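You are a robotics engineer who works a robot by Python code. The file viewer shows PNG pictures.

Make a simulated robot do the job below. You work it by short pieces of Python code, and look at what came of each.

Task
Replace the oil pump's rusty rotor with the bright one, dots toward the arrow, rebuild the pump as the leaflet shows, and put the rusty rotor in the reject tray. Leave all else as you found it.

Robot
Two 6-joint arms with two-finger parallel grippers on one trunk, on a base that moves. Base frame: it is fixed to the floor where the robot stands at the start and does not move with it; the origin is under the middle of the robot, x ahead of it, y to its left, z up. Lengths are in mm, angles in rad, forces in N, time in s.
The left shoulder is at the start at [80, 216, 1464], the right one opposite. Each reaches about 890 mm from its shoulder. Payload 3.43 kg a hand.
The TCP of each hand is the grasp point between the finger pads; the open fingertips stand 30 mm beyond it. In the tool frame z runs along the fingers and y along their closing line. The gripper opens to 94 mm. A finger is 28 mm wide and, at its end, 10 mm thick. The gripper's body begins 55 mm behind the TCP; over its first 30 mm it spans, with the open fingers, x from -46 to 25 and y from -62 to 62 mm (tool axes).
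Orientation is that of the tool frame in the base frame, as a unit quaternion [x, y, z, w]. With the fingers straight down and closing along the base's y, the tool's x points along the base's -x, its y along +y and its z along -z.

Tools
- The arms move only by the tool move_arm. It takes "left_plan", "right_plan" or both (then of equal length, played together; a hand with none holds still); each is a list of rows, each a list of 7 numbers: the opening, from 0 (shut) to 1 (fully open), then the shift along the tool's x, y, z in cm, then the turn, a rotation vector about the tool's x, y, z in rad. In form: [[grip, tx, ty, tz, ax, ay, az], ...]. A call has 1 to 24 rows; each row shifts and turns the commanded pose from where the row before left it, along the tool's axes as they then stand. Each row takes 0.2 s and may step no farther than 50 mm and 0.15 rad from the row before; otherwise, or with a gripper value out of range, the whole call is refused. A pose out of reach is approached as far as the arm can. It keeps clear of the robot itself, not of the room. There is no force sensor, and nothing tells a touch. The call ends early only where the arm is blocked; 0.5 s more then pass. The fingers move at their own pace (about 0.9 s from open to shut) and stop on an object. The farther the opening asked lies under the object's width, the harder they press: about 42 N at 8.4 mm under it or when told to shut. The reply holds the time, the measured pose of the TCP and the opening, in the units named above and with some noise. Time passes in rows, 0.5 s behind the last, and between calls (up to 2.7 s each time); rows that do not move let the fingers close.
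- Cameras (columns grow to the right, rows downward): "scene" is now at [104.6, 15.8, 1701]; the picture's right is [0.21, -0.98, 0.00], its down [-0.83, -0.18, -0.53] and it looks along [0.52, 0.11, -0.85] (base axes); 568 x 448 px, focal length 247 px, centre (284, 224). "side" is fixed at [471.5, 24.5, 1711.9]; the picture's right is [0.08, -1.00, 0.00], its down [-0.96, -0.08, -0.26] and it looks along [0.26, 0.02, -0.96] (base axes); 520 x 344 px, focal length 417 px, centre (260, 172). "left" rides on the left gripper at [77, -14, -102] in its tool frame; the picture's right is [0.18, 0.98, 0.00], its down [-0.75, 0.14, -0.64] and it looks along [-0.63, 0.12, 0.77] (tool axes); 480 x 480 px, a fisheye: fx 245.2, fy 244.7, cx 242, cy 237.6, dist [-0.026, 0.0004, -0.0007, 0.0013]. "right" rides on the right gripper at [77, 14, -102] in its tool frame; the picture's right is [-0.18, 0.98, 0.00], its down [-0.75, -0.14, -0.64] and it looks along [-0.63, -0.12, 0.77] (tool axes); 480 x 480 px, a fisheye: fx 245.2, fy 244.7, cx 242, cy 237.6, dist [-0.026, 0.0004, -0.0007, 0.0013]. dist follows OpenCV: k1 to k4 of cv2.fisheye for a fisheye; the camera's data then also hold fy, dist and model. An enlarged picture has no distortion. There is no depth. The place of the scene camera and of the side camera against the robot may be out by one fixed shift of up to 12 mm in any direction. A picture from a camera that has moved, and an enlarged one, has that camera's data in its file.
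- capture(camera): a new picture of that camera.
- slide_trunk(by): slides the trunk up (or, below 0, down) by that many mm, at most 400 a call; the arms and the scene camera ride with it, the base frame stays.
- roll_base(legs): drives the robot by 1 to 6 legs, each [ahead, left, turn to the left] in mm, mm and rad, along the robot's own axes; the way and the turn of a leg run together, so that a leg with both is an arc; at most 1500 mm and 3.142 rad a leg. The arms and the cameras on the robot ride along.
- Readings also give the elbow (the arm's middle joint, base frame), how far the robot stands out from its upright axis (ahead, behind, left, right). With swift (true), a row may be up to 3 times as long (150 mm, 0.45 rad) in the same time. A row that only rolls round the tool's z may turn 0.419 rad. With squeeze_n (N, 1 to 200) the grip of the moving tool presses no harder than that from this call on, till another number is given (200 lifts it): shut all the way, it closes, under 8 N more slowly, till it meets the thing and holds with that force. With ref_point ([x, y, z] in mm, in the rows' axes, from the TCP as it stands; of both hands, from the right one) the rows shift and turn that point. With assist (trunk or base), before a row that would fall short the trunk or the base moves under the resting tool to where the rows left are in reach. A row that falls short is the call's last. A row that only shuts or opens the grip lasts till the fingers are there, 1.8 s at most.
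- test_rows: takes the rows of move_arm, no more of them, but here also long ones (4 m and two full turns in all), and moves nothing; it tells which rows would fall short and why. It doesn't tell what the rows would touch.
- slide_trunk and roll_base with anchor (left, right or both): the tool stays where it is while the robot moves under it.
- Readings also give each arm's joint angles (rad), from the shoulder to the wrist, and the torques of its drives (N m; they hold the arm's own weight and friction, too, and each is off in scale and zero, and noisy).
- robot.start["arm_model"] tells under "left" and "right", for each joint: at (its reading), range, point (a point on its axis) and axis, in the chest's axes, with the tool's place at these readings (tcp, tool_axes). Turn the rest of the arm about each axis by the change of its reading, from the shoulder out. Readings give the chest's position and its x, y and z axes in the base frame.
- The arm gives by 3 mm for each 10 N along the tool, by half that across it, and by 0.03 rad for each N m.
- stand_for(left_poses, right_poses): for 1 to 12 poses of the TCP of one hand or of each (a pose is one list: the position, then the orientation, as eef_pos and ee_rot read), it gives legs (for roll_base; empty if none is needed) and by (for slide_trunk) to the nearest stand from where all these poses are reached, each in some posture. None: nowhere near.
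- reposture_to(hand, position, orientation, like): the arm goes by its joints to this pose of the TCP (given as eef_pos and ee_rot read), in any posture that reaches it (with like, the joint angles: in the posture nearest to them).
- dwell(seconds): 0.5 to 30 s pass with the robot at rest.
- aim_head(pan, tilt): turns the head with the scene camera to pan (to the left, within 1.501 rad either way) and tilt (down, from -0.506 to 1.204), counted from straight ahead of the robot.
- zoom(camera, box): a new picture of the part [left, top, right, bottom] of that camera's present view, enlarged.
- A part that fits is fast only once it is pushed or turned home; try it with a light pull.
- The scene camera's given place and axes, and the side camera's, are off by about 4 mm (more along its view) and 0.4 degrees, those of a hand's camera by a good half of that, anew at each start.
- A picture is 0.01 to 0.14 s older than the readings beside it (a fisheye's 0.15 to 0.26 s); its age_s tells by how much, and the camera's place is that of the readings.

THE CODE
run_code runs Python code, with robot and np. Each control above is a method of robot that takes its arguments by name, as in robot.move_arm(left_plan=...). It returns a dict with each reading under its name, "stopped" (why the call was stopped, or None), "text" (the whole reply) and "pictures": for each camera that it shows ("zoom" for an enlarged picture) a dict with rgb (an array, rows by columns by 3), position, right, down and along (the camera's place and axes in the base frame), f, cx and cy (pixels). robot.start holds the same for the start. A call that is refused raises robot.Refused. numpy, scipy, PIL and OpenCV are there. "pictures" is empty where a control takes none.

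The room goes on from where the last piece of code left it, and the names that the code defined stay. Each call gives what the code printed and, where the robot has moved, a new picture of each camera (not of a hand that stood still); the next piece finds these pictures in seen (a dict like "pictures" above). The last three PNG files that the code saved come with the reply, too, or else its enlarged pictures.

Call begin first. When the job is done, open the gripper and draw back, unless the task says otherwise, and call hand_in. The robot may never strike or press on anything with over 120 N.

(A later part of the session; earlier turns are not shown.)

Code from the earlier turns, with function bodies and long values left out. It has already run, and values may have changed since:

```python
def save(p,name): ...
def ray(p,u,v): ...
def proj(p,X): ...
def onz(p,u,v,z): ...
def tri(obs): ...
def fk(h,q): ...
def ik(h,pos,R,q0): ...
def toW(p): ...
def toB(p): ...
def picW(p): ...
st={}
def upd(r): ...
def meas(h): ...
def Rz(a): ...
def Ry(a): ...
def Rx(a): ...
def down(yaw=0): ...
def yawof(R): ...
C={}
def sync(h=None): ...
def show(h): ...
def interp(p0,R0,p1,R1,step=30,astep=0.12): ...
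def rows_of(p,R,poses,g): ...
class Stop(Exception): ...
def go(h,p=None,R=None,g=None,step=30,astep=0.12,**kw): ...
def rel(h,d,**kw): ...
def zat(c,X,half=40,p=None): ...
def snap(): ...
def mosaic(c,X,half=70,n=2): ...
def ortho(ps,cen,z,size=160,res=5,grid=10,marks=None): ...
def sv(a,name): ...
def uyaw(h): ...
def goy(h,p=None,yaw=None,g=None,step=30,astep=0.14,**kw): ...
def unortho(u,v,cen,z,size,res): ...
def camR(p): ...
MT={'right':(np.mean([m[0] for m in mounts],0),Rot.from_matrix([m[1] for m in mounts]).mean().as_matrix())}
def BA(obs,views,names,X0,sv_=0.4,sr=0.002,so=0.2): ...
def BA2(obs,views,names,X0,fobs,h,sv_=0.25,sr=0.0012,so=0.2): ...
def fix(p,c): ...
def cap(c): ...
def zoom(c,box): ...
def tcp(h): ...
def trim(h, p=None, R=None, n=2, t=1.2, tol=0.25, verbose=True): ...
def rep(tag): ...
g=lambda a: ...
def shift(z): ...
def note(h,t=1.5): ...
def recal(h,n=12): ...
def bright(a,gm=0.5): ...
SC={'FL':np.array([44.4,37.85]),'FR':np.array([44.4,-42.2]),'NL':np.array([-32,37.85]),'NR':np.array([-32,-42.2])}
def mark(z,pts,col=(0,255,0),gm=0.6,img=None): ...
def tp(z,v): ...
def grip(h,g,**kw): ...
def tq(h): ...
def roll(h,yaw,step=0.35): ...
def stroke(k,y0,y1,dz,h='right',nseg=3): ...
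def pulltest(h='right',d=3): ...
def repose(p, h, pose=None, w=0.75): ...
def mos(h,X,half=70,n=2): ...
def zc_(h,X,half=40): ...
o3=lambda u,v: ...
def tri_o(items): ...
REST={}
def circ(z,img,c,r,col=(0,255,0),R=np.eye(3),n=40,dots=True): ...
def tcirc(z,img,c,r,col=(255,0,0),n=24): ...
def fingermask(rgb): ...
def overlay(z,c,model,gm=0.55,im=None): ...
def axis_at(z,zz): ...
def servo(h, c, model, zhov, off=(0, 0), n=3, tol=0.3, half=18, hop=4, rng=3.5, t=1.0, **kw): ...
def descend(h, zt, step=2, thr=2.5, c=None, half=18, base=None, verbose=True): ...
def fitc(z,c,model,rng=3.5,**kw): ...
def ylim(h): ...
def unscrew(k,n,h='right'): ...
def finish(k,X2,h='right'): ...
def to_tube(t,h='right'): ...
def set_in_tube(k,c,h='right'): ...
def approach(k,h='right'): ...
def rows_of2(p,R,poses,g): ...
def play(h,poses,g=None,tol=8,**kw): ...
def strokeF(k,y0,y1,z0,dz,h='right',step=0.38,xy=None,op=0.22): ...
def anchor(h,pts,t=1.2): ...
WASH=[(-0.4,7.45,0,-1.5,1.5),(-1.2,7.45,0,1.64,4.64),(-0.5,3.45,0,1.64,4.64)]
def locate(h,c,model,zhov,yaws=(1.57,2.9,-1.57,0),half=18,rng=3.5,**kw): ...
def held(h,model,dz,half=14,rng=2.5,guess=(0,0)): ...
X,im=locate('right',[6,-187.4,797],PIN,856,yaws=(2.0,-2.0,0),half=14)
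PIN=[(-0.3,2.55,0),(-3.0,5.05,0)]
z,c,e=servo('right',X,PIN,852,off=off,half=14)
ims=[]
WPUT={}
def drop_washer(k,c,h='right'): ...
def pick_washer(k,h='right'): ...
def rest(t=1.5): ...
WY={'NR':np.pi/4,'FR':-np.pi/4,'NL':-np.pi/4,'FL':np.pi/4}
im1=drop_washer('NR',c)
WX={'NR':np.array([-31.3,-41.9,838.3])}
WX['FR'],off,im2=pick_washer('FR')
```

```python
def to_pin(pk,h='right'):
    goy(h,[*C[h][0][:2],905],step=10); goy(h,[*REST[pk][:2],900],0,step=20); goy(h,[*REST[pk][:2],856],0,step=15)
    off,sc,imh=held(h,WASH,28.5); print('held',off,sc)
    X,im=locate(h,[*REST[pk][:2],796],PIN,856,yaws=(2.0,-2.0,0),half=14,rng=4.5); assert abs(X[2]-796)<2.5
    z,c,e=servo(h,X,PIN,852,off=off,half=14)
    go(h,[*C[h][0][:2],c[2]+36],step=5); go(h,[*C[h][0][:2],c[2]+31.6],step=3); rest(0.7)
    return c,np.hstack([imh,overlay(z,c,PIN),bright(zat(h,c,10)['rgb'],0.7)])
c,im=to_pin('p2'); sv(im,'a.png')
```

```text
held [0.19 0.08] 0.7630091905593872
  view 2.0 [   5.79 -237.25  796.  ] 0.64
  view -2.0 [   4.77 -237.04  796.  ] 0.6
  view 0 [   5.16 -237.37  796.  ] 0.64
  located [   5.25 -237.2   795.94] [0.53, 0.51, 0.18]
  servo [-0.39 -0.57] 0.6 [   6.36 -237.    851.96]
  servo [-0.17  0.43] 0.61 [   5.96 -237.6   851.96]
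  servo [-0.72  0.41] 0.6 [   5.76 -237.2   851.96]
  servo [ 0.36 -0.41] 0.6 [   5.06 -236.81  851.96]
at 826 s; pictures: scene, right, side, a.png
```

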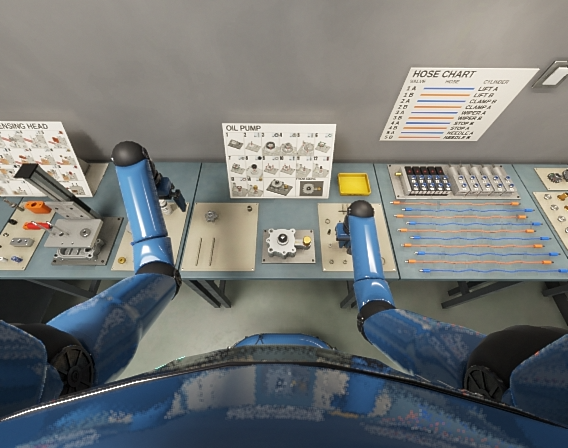

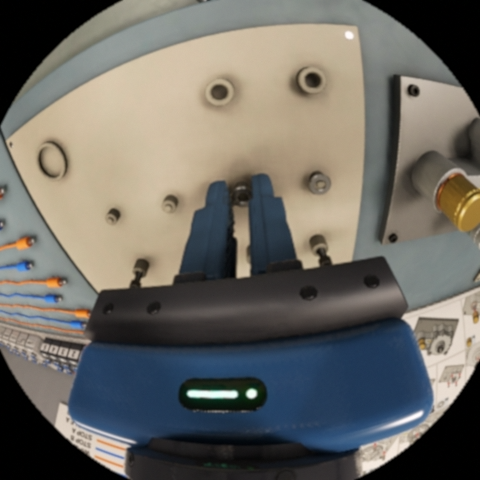

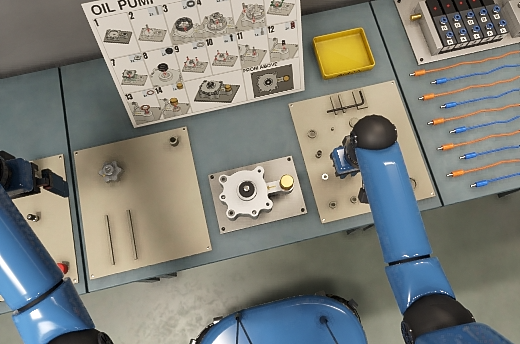

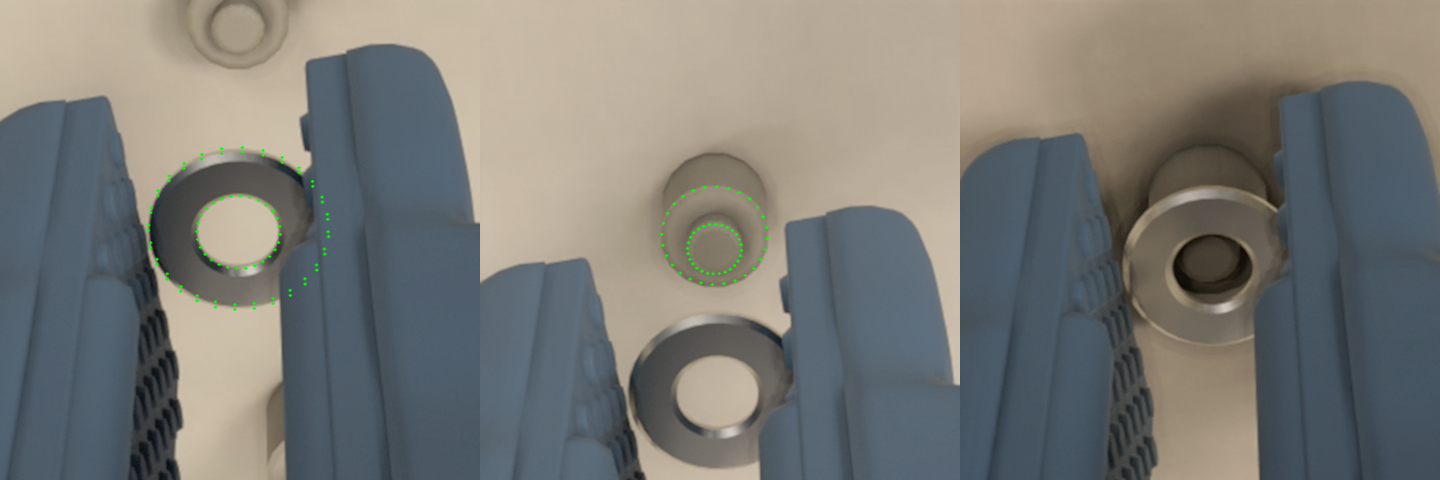

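```python
im1=drop_washer('FR',c)
WX['NL'],off,im2=pick_washer('NL'); assert 13<st['right_grip_width']<15.5
c,im3=to_pin('p3'); sv(np.hstack([im1[:,480:],im2[:,480:],im3[:,960:]]),'a.png')
```

```text
view 1.21 [-31.51  38.52 838.  ] 0.89
  view -2.39 [-32.32  38.13 838.  ] 0.77
  view -0.79 [-32.26  38.07 838.  ] 0.96
  located [-32.05  38.26 838.5 ] [0.38, 0.04, 0.35]
  servo [0.22 0.57] 0.95 [-32.    37.84 873.05]
  servo [-0.1   0.33] 0.96 [-31.72  38.41 873.05]
  descend [(871.7, 0.0, -1.6), (870.4, 0.2, -0.9), (869.1, -0.2, -0.3), (867.8, 0.5, -0.6), (866.5, -2.4, 0.6)] HIT
held 13.6 13.5 [ 0.46 -0.01] 0.6286394794782003
held [ 0.46 -0.25] 0.7311845421791077
  view 2.0 [   5.85 -286.88  796.  ] 0.63
  view -2.0 [   4.71 -287.42  796.  ] 0.58
  view 0 [   5.1  -286.55  796.  ] 0.64
  located [   5.25 -286.9   796.28] [0.63, 0.56, 0.45]
  servo [-0.93  0.01] 0.6 [   6.1  -286.35  851.98]
  servo [-0.04 -0.02] 0.63 [   5.2  -286.35  851.98]
at 886 s; pictures: scene, right, side, a.png
```

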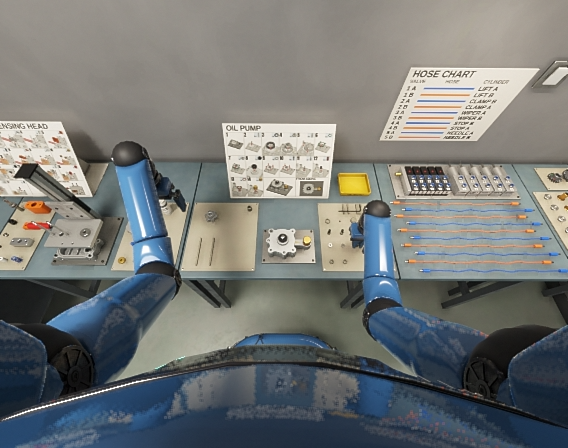

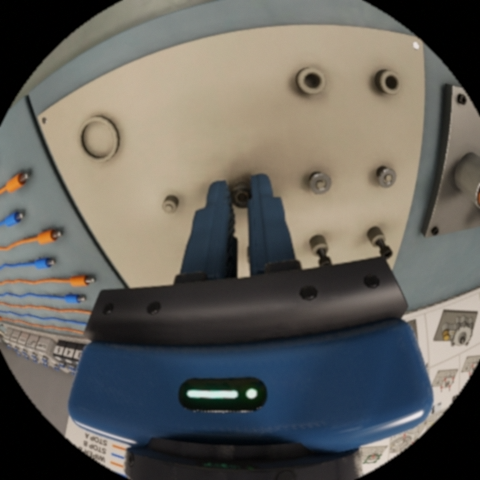

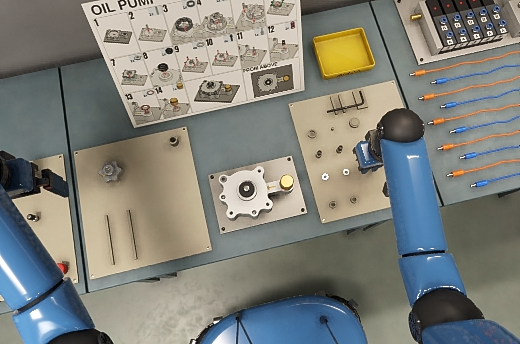

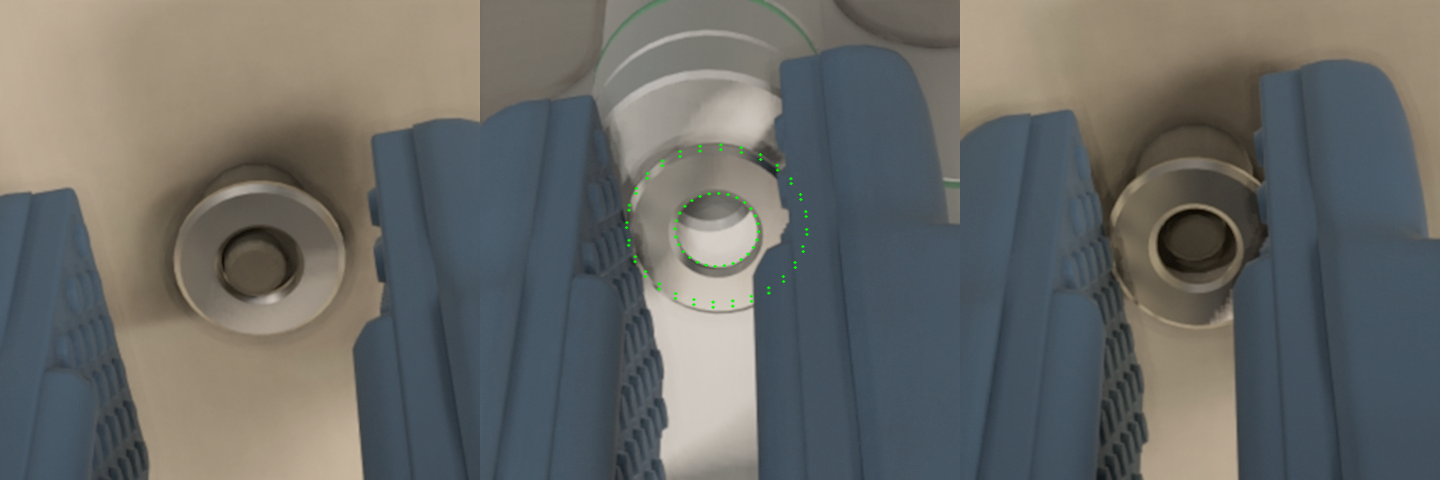

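```python
im1=drop_washer('NL',c)
WX['FL'],off,im2=pick_washer('FL'); assert 13<st['right_grip_width']<15.5
c,im3=to_pin('p4'); sv(np.hstack([im1,im2[:,480:],im3[:,960:]]),'a.png')
```

```text
view 2.79 [ 44.53  37.89 838.  ] 0.92
  view -0.81 [ 43.96  37.83 838.  ] 0.94
  view 0.79 [ 43.72  38.19 838.  ] 0.85
  located [ 44.07  38.01 837.67] [0.27, 0.31, 0.34]
  servo [0.01 0.38] 0.86 [ 44.39  37.8  873.04]
  descend [(871.7, 0.0, -1.0), (870.4, 0.8, -0.7), (869.1, 0.9, 0.4), (867.8, 0.8, -1.2), (866.5, -1.1, -0.5), (865.4, -2.7, 0.5)] HIT
held 14.5 14.2 [ 1.21 -0.22] 0.6880813439687093
held [0.85 0.08] 0.7427563269933065
  view 2.0 [   5.47 -337.06  796.  ] 0.63
  view -2.0 [   5.29 -336.61  796.  ] 0.58
  view 0 [   5.29 -337.18  796.  ] 0.62
  located [   5.35 -336.96  795.73] [0.1, 0.27, 0.25]
  servo [-0.19 -1.54] 0.62 [   6.03 -335.8   852.01]
  servo [0.49 0.41] 0.6 [   5.83 -337.3   852.01]
  servo [-0.21 -0.51] 0.62 [   6.33 -336.9   852.01]
  servo [-0.17 -0.49] 0.61 [   6.13 -337.4   852.01]
at 950 s; pictures: scene, right, side, a.png
```

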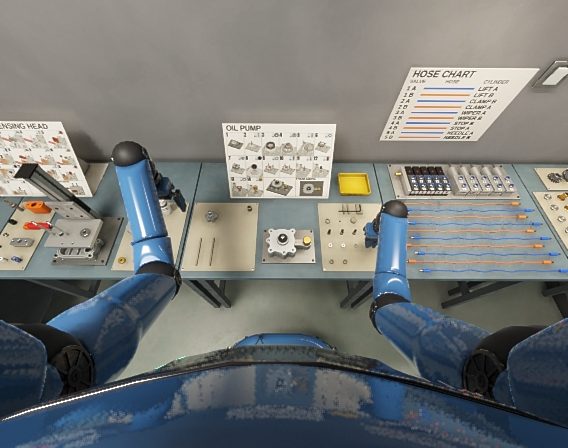

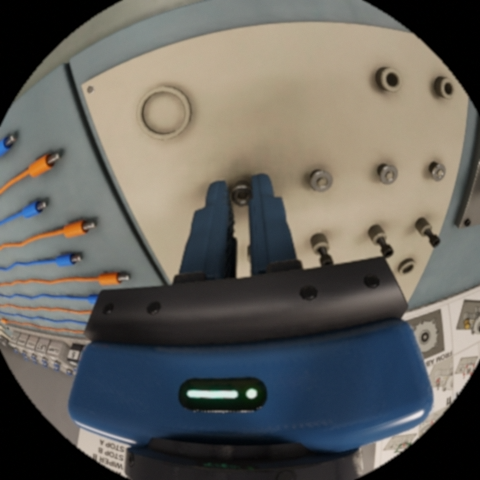

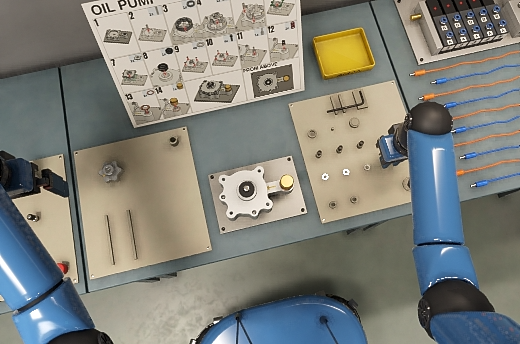

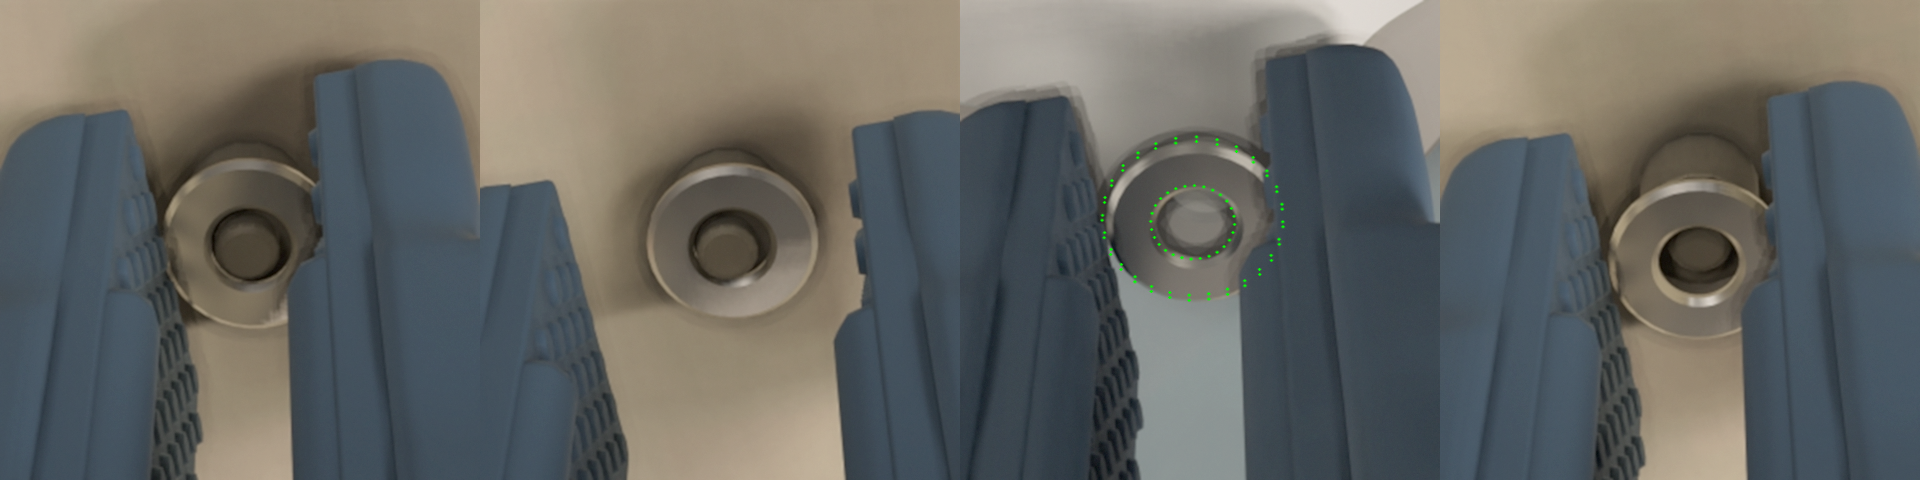

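```python
im1=drop_washer('FL',c)
RING=[(-0.3,15,0),(-0.3,11.5,0)]
grip('right',0.55); RZ=[]
for y in (0,2.0,-2.0):
    goy('right',[-55,-371,860],y); note('right',1.2); RZ.append(repose(zat('right',[-55,-371,788],30),'right',w=1))
sv(np.hstack([ortho(z,[-55,-371],789,50,9,grid=5) for z in RZ]),'a.png')
goy('right',[-55,-371,910],0); goy('right',[6.3,-5.3,915],0); SZ=[]
for y in (0,2.0,-2.0):
    goy('right',[6.3,-5.3,905],y); note('right',1.2); SZ.append(repose(zat('right',[6.3,-5.3,850],45),'right',w=1))
sv(np.hstack([bright(ortho(z,[6.3,-5.3],853,70,7,grid=5),0.7) for z in SZ]),'b.png'); sv(im1[::2,::2],'c.png')
```

```text
at 992 s; pictures: scene, right, side, a.png, b.png, c.png
```

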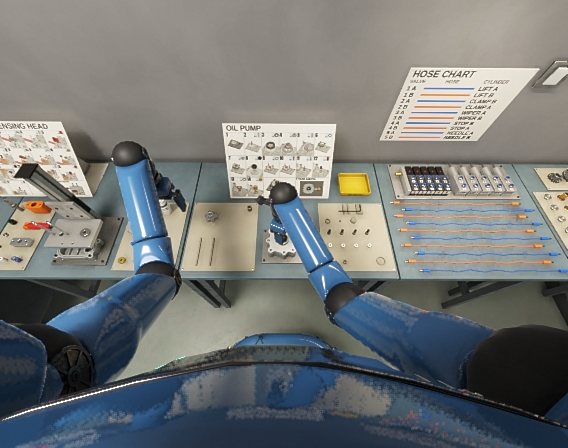

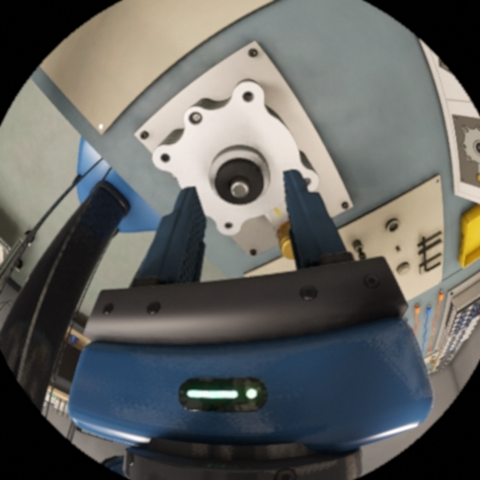

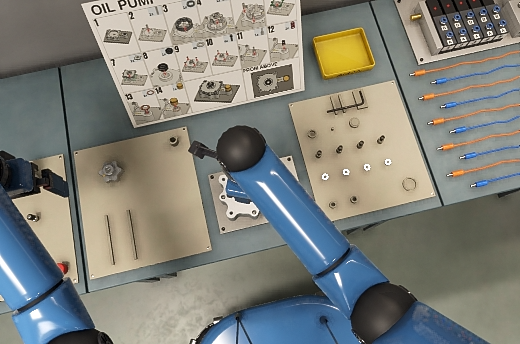

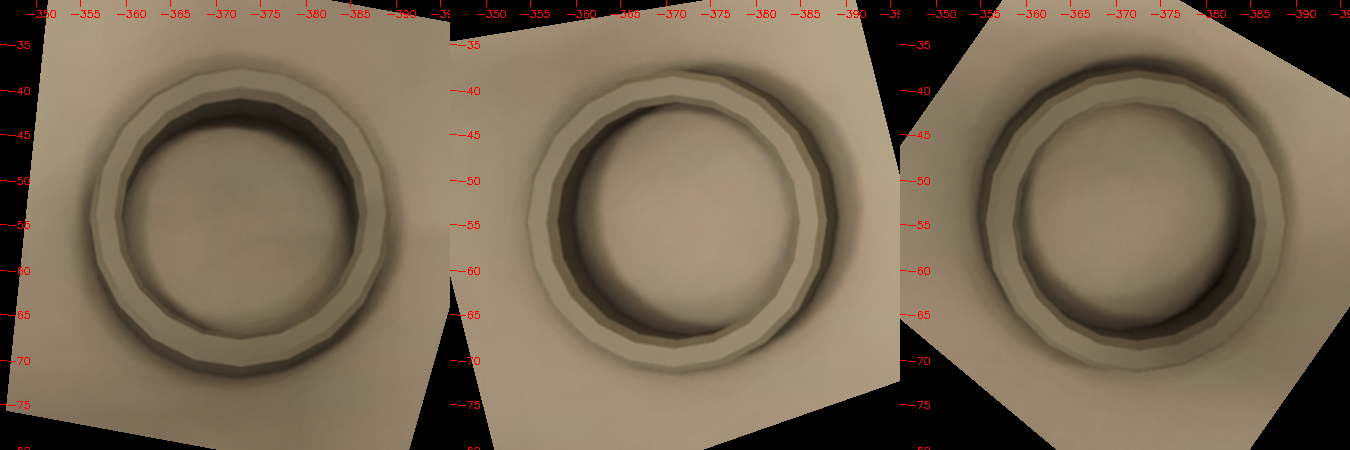

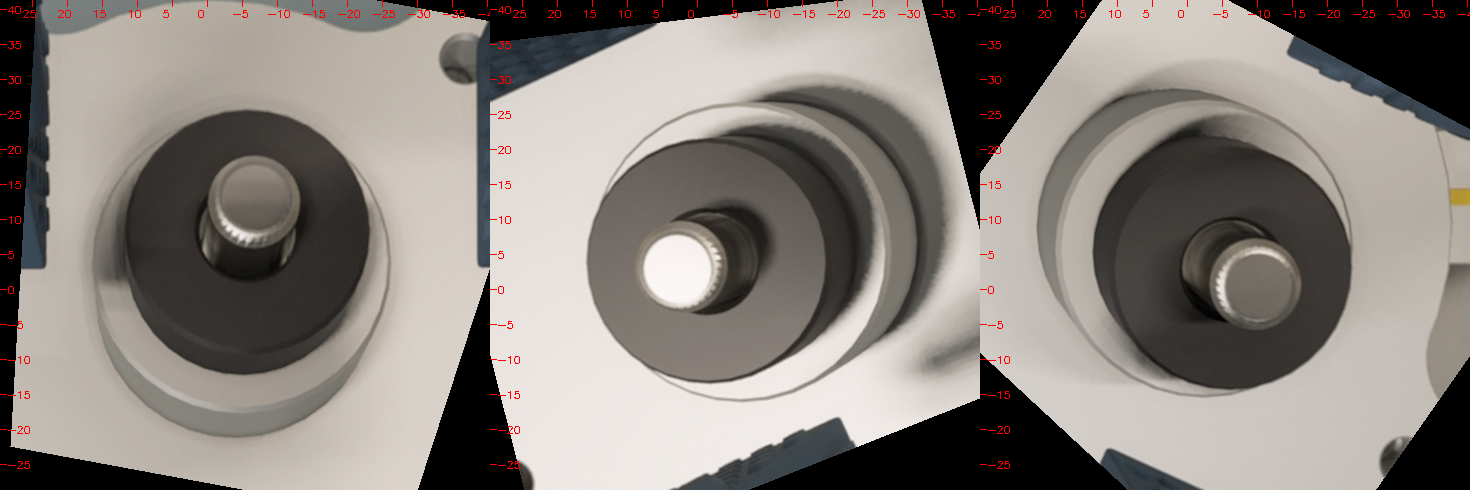

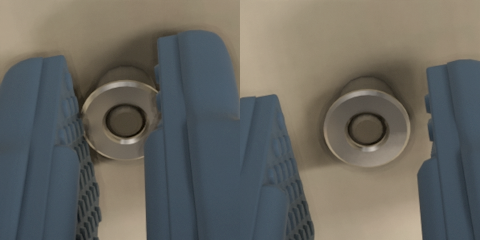

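```python
def fitmulti(ZS,c,model,rng=4):
    items=[];ims=[]
    for z in ZS:
        c2,sc=fitc(z,c,model,rng); items.append((z['position'],c2)); ims.append(overlay(z,c2,model,0.6)); print('  ',c2.round(2),round(sc,2))
    X,e=tri_o(items); print('  ->',X.round(2),e); return X,np.hstack(ims)
SEAL=[(-0.4,16.6,1,-1.5,1.5)]
XS,im=fitmulti(SZ,[6,-5.3,858],SEAL)
BOSS=[(-0.4,21.6,0,1.2,5.1)]
XB,im2=fitmulti(SZ,[6,-5.3,848],BOSS)
SHAFT=[(0,4.7,0),(-1,6,0,-1.5,1.5)]
XH,im3=fitmulti(SZ,[6,-5.3,867],SHAFT)
sv(np.vstack([im,im2,im3])[::2,::2],'a.png')
```

```text
[  6.14  -5.22 858.  ] 1.0
   [  4.52  -3.54 858.  ] 0.99
   [  4.22  -4.26 858.  ] 1.0
  -> [  4.87  -4.37 859.64] [0.78, 0.12, 0.76]
   [  2.18  -4.74 848.  ] 0.63
   [  4.46  -3.21 848.  ] 0.84
   [  4.64  -4.2  848.  ] 0.7
  -> [  3.85  -4.14 847.21] [1.39, 1.31, 0.67]
   [  5.84  -5.43 867.  ] 0.78
   [  4.91  -5.49 867.  ] 0.73
   [  5.03  -4.02 867.  ] 0.82
  -> [  5.17  -4.98 866.78] [0.82, 0.46, 0.84]
at 992 s; pictures: a.png
```

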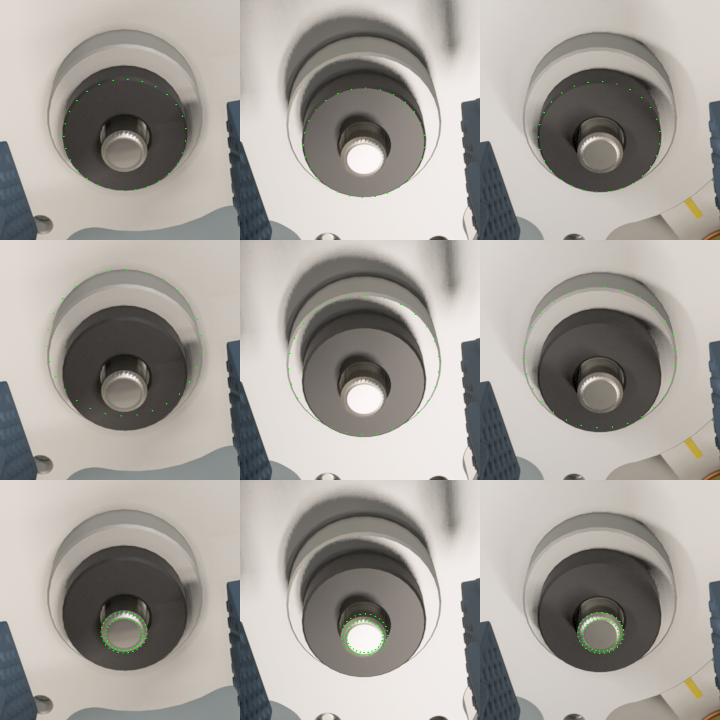

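```python
XS[2]=859.2
goy('right',[5,-4.6,900],0,g=0.5)
z,c,e=servo('right',XS,SEAL,897,half=40,tol=0.4)
hit,_=descend('right',881.5,4,thr=2.5); SEALG=C['right'][0].copy()
w=grip('right',0,squeeze_n=200); rest(0.5); print(w,tq('right'))
box=[160,95,320,255]
ims=[zoom('right',box)['rgb']]; sides=[zat('scene',[-20,0,835],22)['rgb']]
for d in (2,2,2):
    rel('right',[0,0,d],step=1); print(C['right'][0][2],tq('right'),meas('right')[0]-C['right'][0],st['right_grip_width']); ims.append(zoom('right',box)['rgb'])
sides.append(zat('scene',[-20,0,835],22)['rgb'])
sv(bright(np.hstack(ims),0.7),'a.png'); sv(np.hstack(sides),'b.png')
```

```text
servo [-0.38 -0.67] 1.0 [  5.03  -4.65 896.96]
  servo [0.06 0.25] 1.0 [  4.63  -5.35 896.96]
  descend [(893.0, 0.0, -1.2), (889.0, -0.6, -0.4), (885.0, -1.6, -0.3), (881.5, -0.2, -1.0)] 
32.6 [-0.58 18.31  0.74  5.79  0.26 -0.56 -0.02]
883.4625038931267 [ 0.08 21.67  1.01  6.98  0.05 -0.37  0.02] [ 0.987 -0.668 -2.663] 32.6
885.4625036974614 [-0.3  21.35  0.69  7.25  0.04 -0.36 -0.06] [ 0.293 -0.865 -1.963] 32.6
887.4625035017962 [-0.55 21.57  0.28  6.59  0.02 -0.22 -0.06] [-0.276 -0.997 -1.363] 32.6
at 1005 s; pictures: scene, right, side, a.png, b.png
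```

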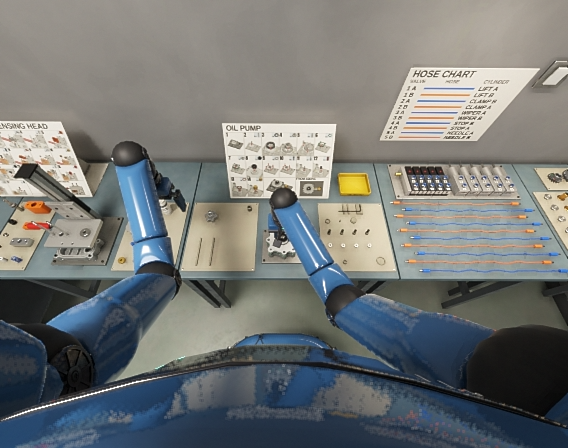

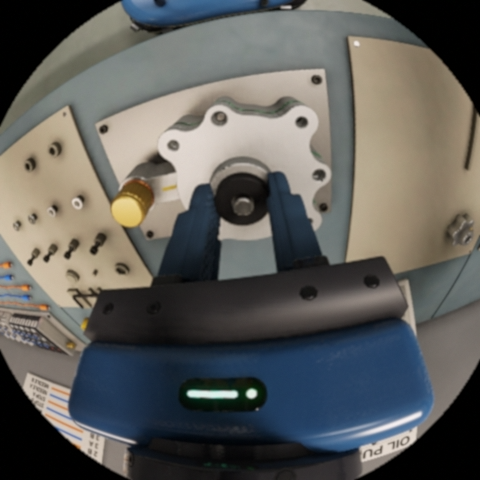

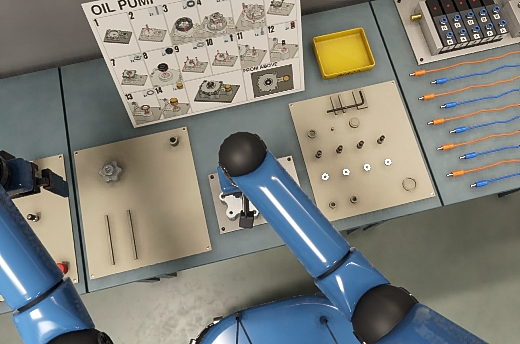

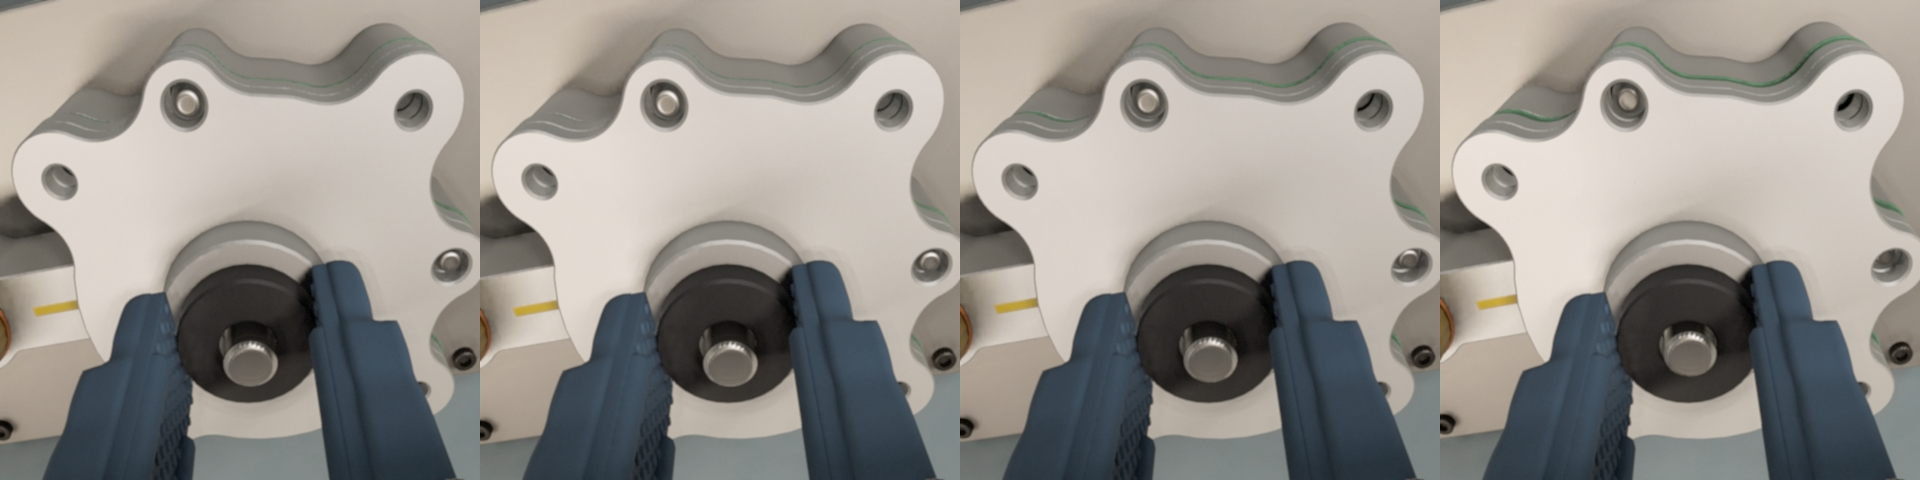

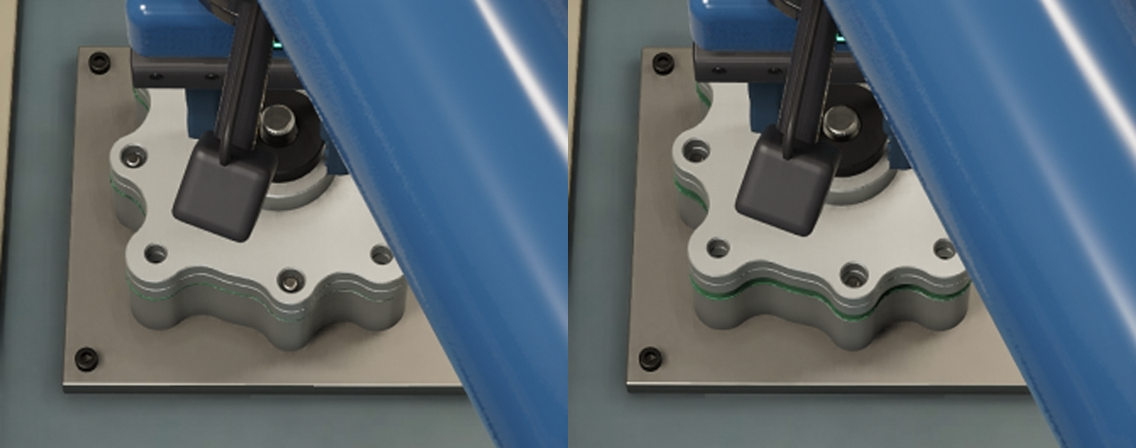

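```python
go('right',SEALG-[0,0,0.7],step=1.5); print(tq('right'))
grip('right',0.62); rest(0.5)
z,c,e=servo('right',XS,SEAL,884,half=40,tol=0.3)
hit,_=descend('right',869.3,3,thr=2.5); rest(1); COVG=(C['right'][0].copy(),C['right'][1].copy())
box=[150,85,330,265]
COV0=[zoom('right',box)]
w=grip('right',0); rest(0.8); print(w,tq('right'))
COV0.append(zoom('right',box))
for d in (3,3,3,3,4):
    rel('right',[0,0,d],step=1.5); print(C['right'][0][2].round(1),tq('right'),(meas('right')[0]-C['right'][0]).round(1),st['right_grip_width']); COV0.append(zoom('right',box))
sv(bright(np.hstack([COV0[i]['rgb'] for i in (1,3,6)]),0.8),'a.png'); save(zat('scene',[-20,0,835],22),'b.png')
```

```text
[ 0.48 21.7   0.67  6.2   0.08 -0.02 -0.09]
  servo [ 0.15 -0.22] 0.99 [  4.63  -5.35 883.96]
  descend [(881.0, 0.0, -0.5), (878.0, -0.2, -0.1), (875.0, 0.4, -0.8), (872.0, -0.3, -1.3), (869.3, -0.0, 0.1)] 
43.4 [ 0.21 22.43  0.53  6.39 -0.07  0.08  0.02]
872.3 [-0.09 21.82  0.5   6.45 -0.04 -0.06  0.  ] [ 0.1  0.1 -0.8] 43.4
875.3 [ 0.12 23.44  0.47  6.43  0.05 -0.07  0.03] [ 1.5  0.3 -0.4] 43.4
878.3 [-0.64 21.92  0.79  6.7   0.02 -0.09  0.02] [ 1.   0.5 -1.5] 43.4
881.3 [-0.23 22.72  0.4   6.57  0.04  0.02  0.  ] [ 0.3 -0.8 -1. ] 43.4
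885.3 [-0.2  21.9   0.4   7.2   0.04 -0.11  0.04] [ 1.2 -0.7 -0.5] 43.4
at 1020 s; pictures: scene, right, side, a.png, b.png
```

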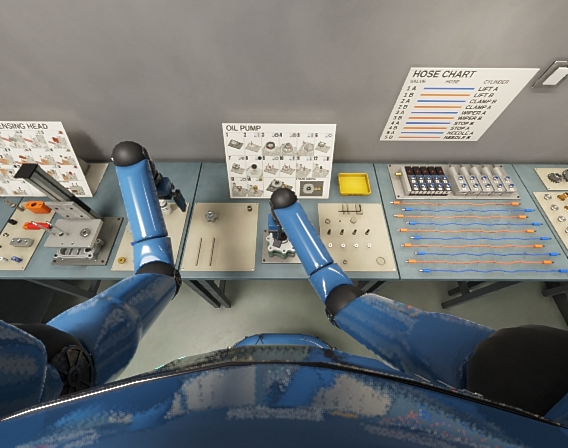

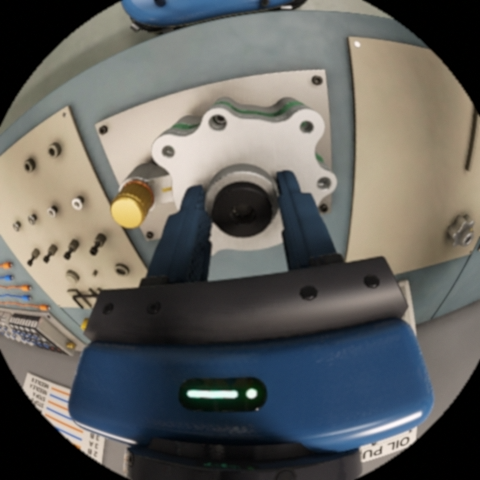

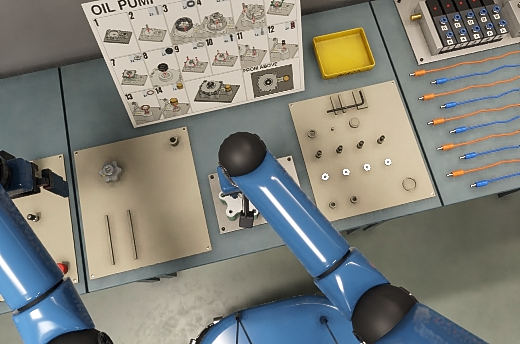

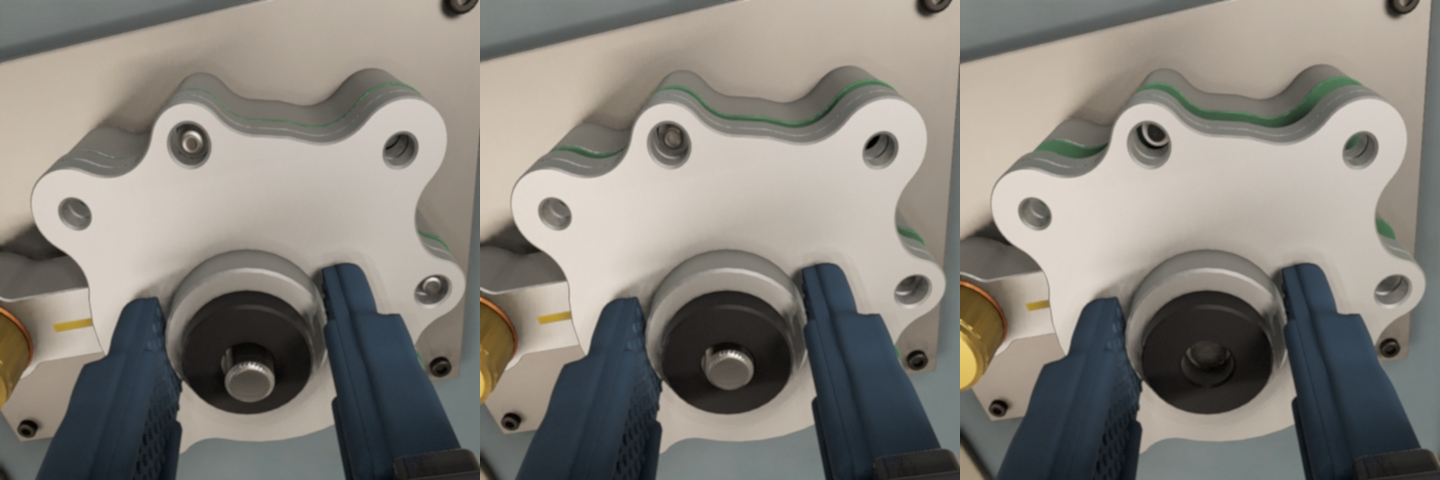

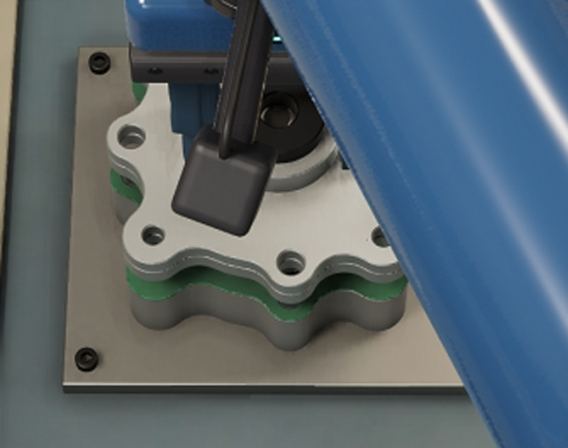

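```python
CREF={}
def refshots():
    return dict(full=cap('right'),a=zoom('right',[80,95,160,175]),b=zoom('right',[275,50,355,130]),c=zoom('right',[170,75,250,155]),d=zoom('right',[150,85,330,265]),C=(C['right'][0].copy(),C['right'][1].copy()))
for zz in (885.3,893,901,909,917,927):
    go('right',[*COVG[0][:2],zz],step=3); rest(1.2); CREF[zz]=refshots(); print(zz,tq('right'),st['right_grip_width'])
go('right',[*COVG[0][:2],945],step=8)
sv(np.hstack([CREF[z]['d']['rgb'] for z in (901,917,927)]),'a.png')
goy('right',[-10,-270,945],0,step=15); rest(1)
z=zat('side',[6,-5,835],32); save(z,'b.png')
```

```text
885.3 [ 0.12 22.88  0.37  6.79  0.    0.02 -0.02] 43.4
893 [-0.13 22.51  0.62  6.68  0.04 -0.01  0.05] 43.4
901 [ 0.14 22.89  0.35  7.51  0.1  -0.05 -0.02] 43.4
909 [ 0.31 22.64  0.55  6.99 -0.01 -0.01 -0.04] 43.4
917 [-0.04 22.95  0.1   6.76  0.03 -0.03 -0.05] 43.4
927 [ 0.   22.87  0.46  6.65  0.02  0.    0.01] 43.4
at 1038 s; pictures: scene, right, side, a.png, b.png
```

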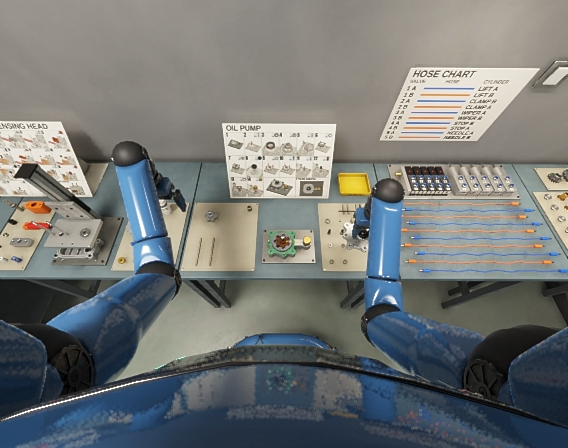

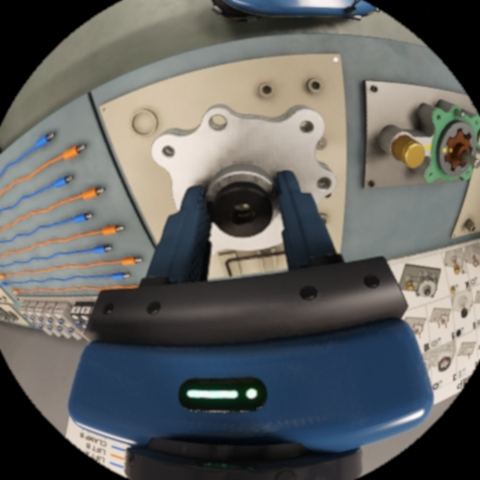

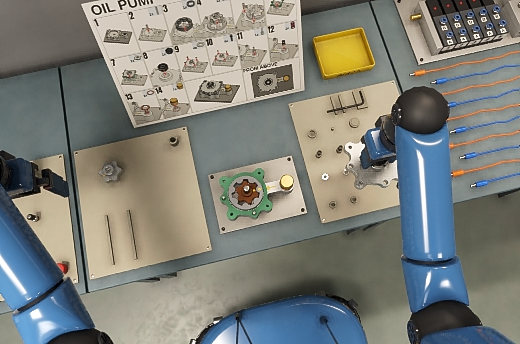

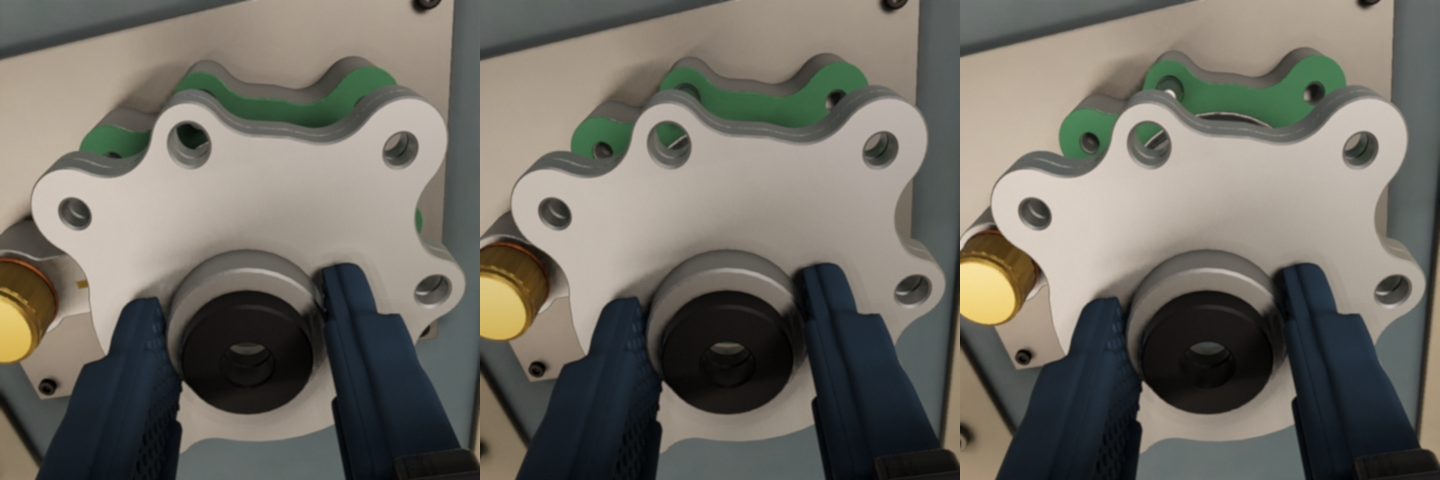

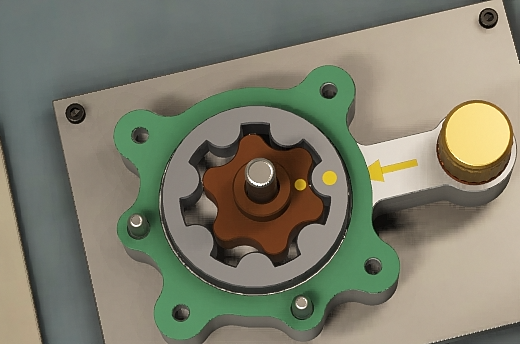

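```python
Rl=np.array([[0.184,0.983,0],[-0.753,0.141,-0.643],[-0.631,0.119,0.766]]).T; U,_,Vt=np.linalg.svd(Rl); MT['left']=(np.array([77.,-14,-102]),U@Vt)
rest(1); C['left']=tcp('left'); print(C['left'][0],meas('left')[0])
anchor('left',(([40,300,985],0),([40,220,950],0.3),([20,150,935],-0.3),([20,80,930],0.2),([20,0,925],0)))
VL=[]
for p,y in (([26,-5,915],0),([6,15,915],1.57),([6,-25,915],-1.57),([-14,-5,915],-3.0),([80,-19,915],0),([-40,0,925],0)):
    goy('left',p,y); note('left',1.5); VL.append(dict(m=mos('left',[6,-5,835],75,2),C=C['left']))
ims=[ortho(v['m'],[6,-2],835,130,5) for v in VL]
sv(np.vstack([np.hstack(ims[:3]),np.hstack(ims[3:])]),'a.png')
FL_=[]
goy('left',[-20,170,925],0)
for g_ in (1.0,0.5,0.0):
    grip('left',g_); rest(1)
    w=st['left_grip_width']; p=cap('left'); t,R=p['tool']
    FL_.append((w,t,R,[zat('left',t+R@np.array([0,sg*w/2,15]),40,p) for sg in (-1,1)])); print(w)
sv(np.vstack([np.hstack([z['rgb'] for z in f[3]]) for f in FL_[:2]]),'b.png'); save(FL_[2][3][0],'c.png')
```

```text
[  55.811  370.628 1000.032] [  55.346  371.718 1000.   ]
recal left 5 [-1.09  1.25  0.84] [-0.1 -1.6 -0.9] sd [0.6  0.59 0.71] [2.1 1.9 1.5]
94.2
47.0
0.1
at 1085 s; pictures: scene, left, side, a.png, b.png, c.png
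```

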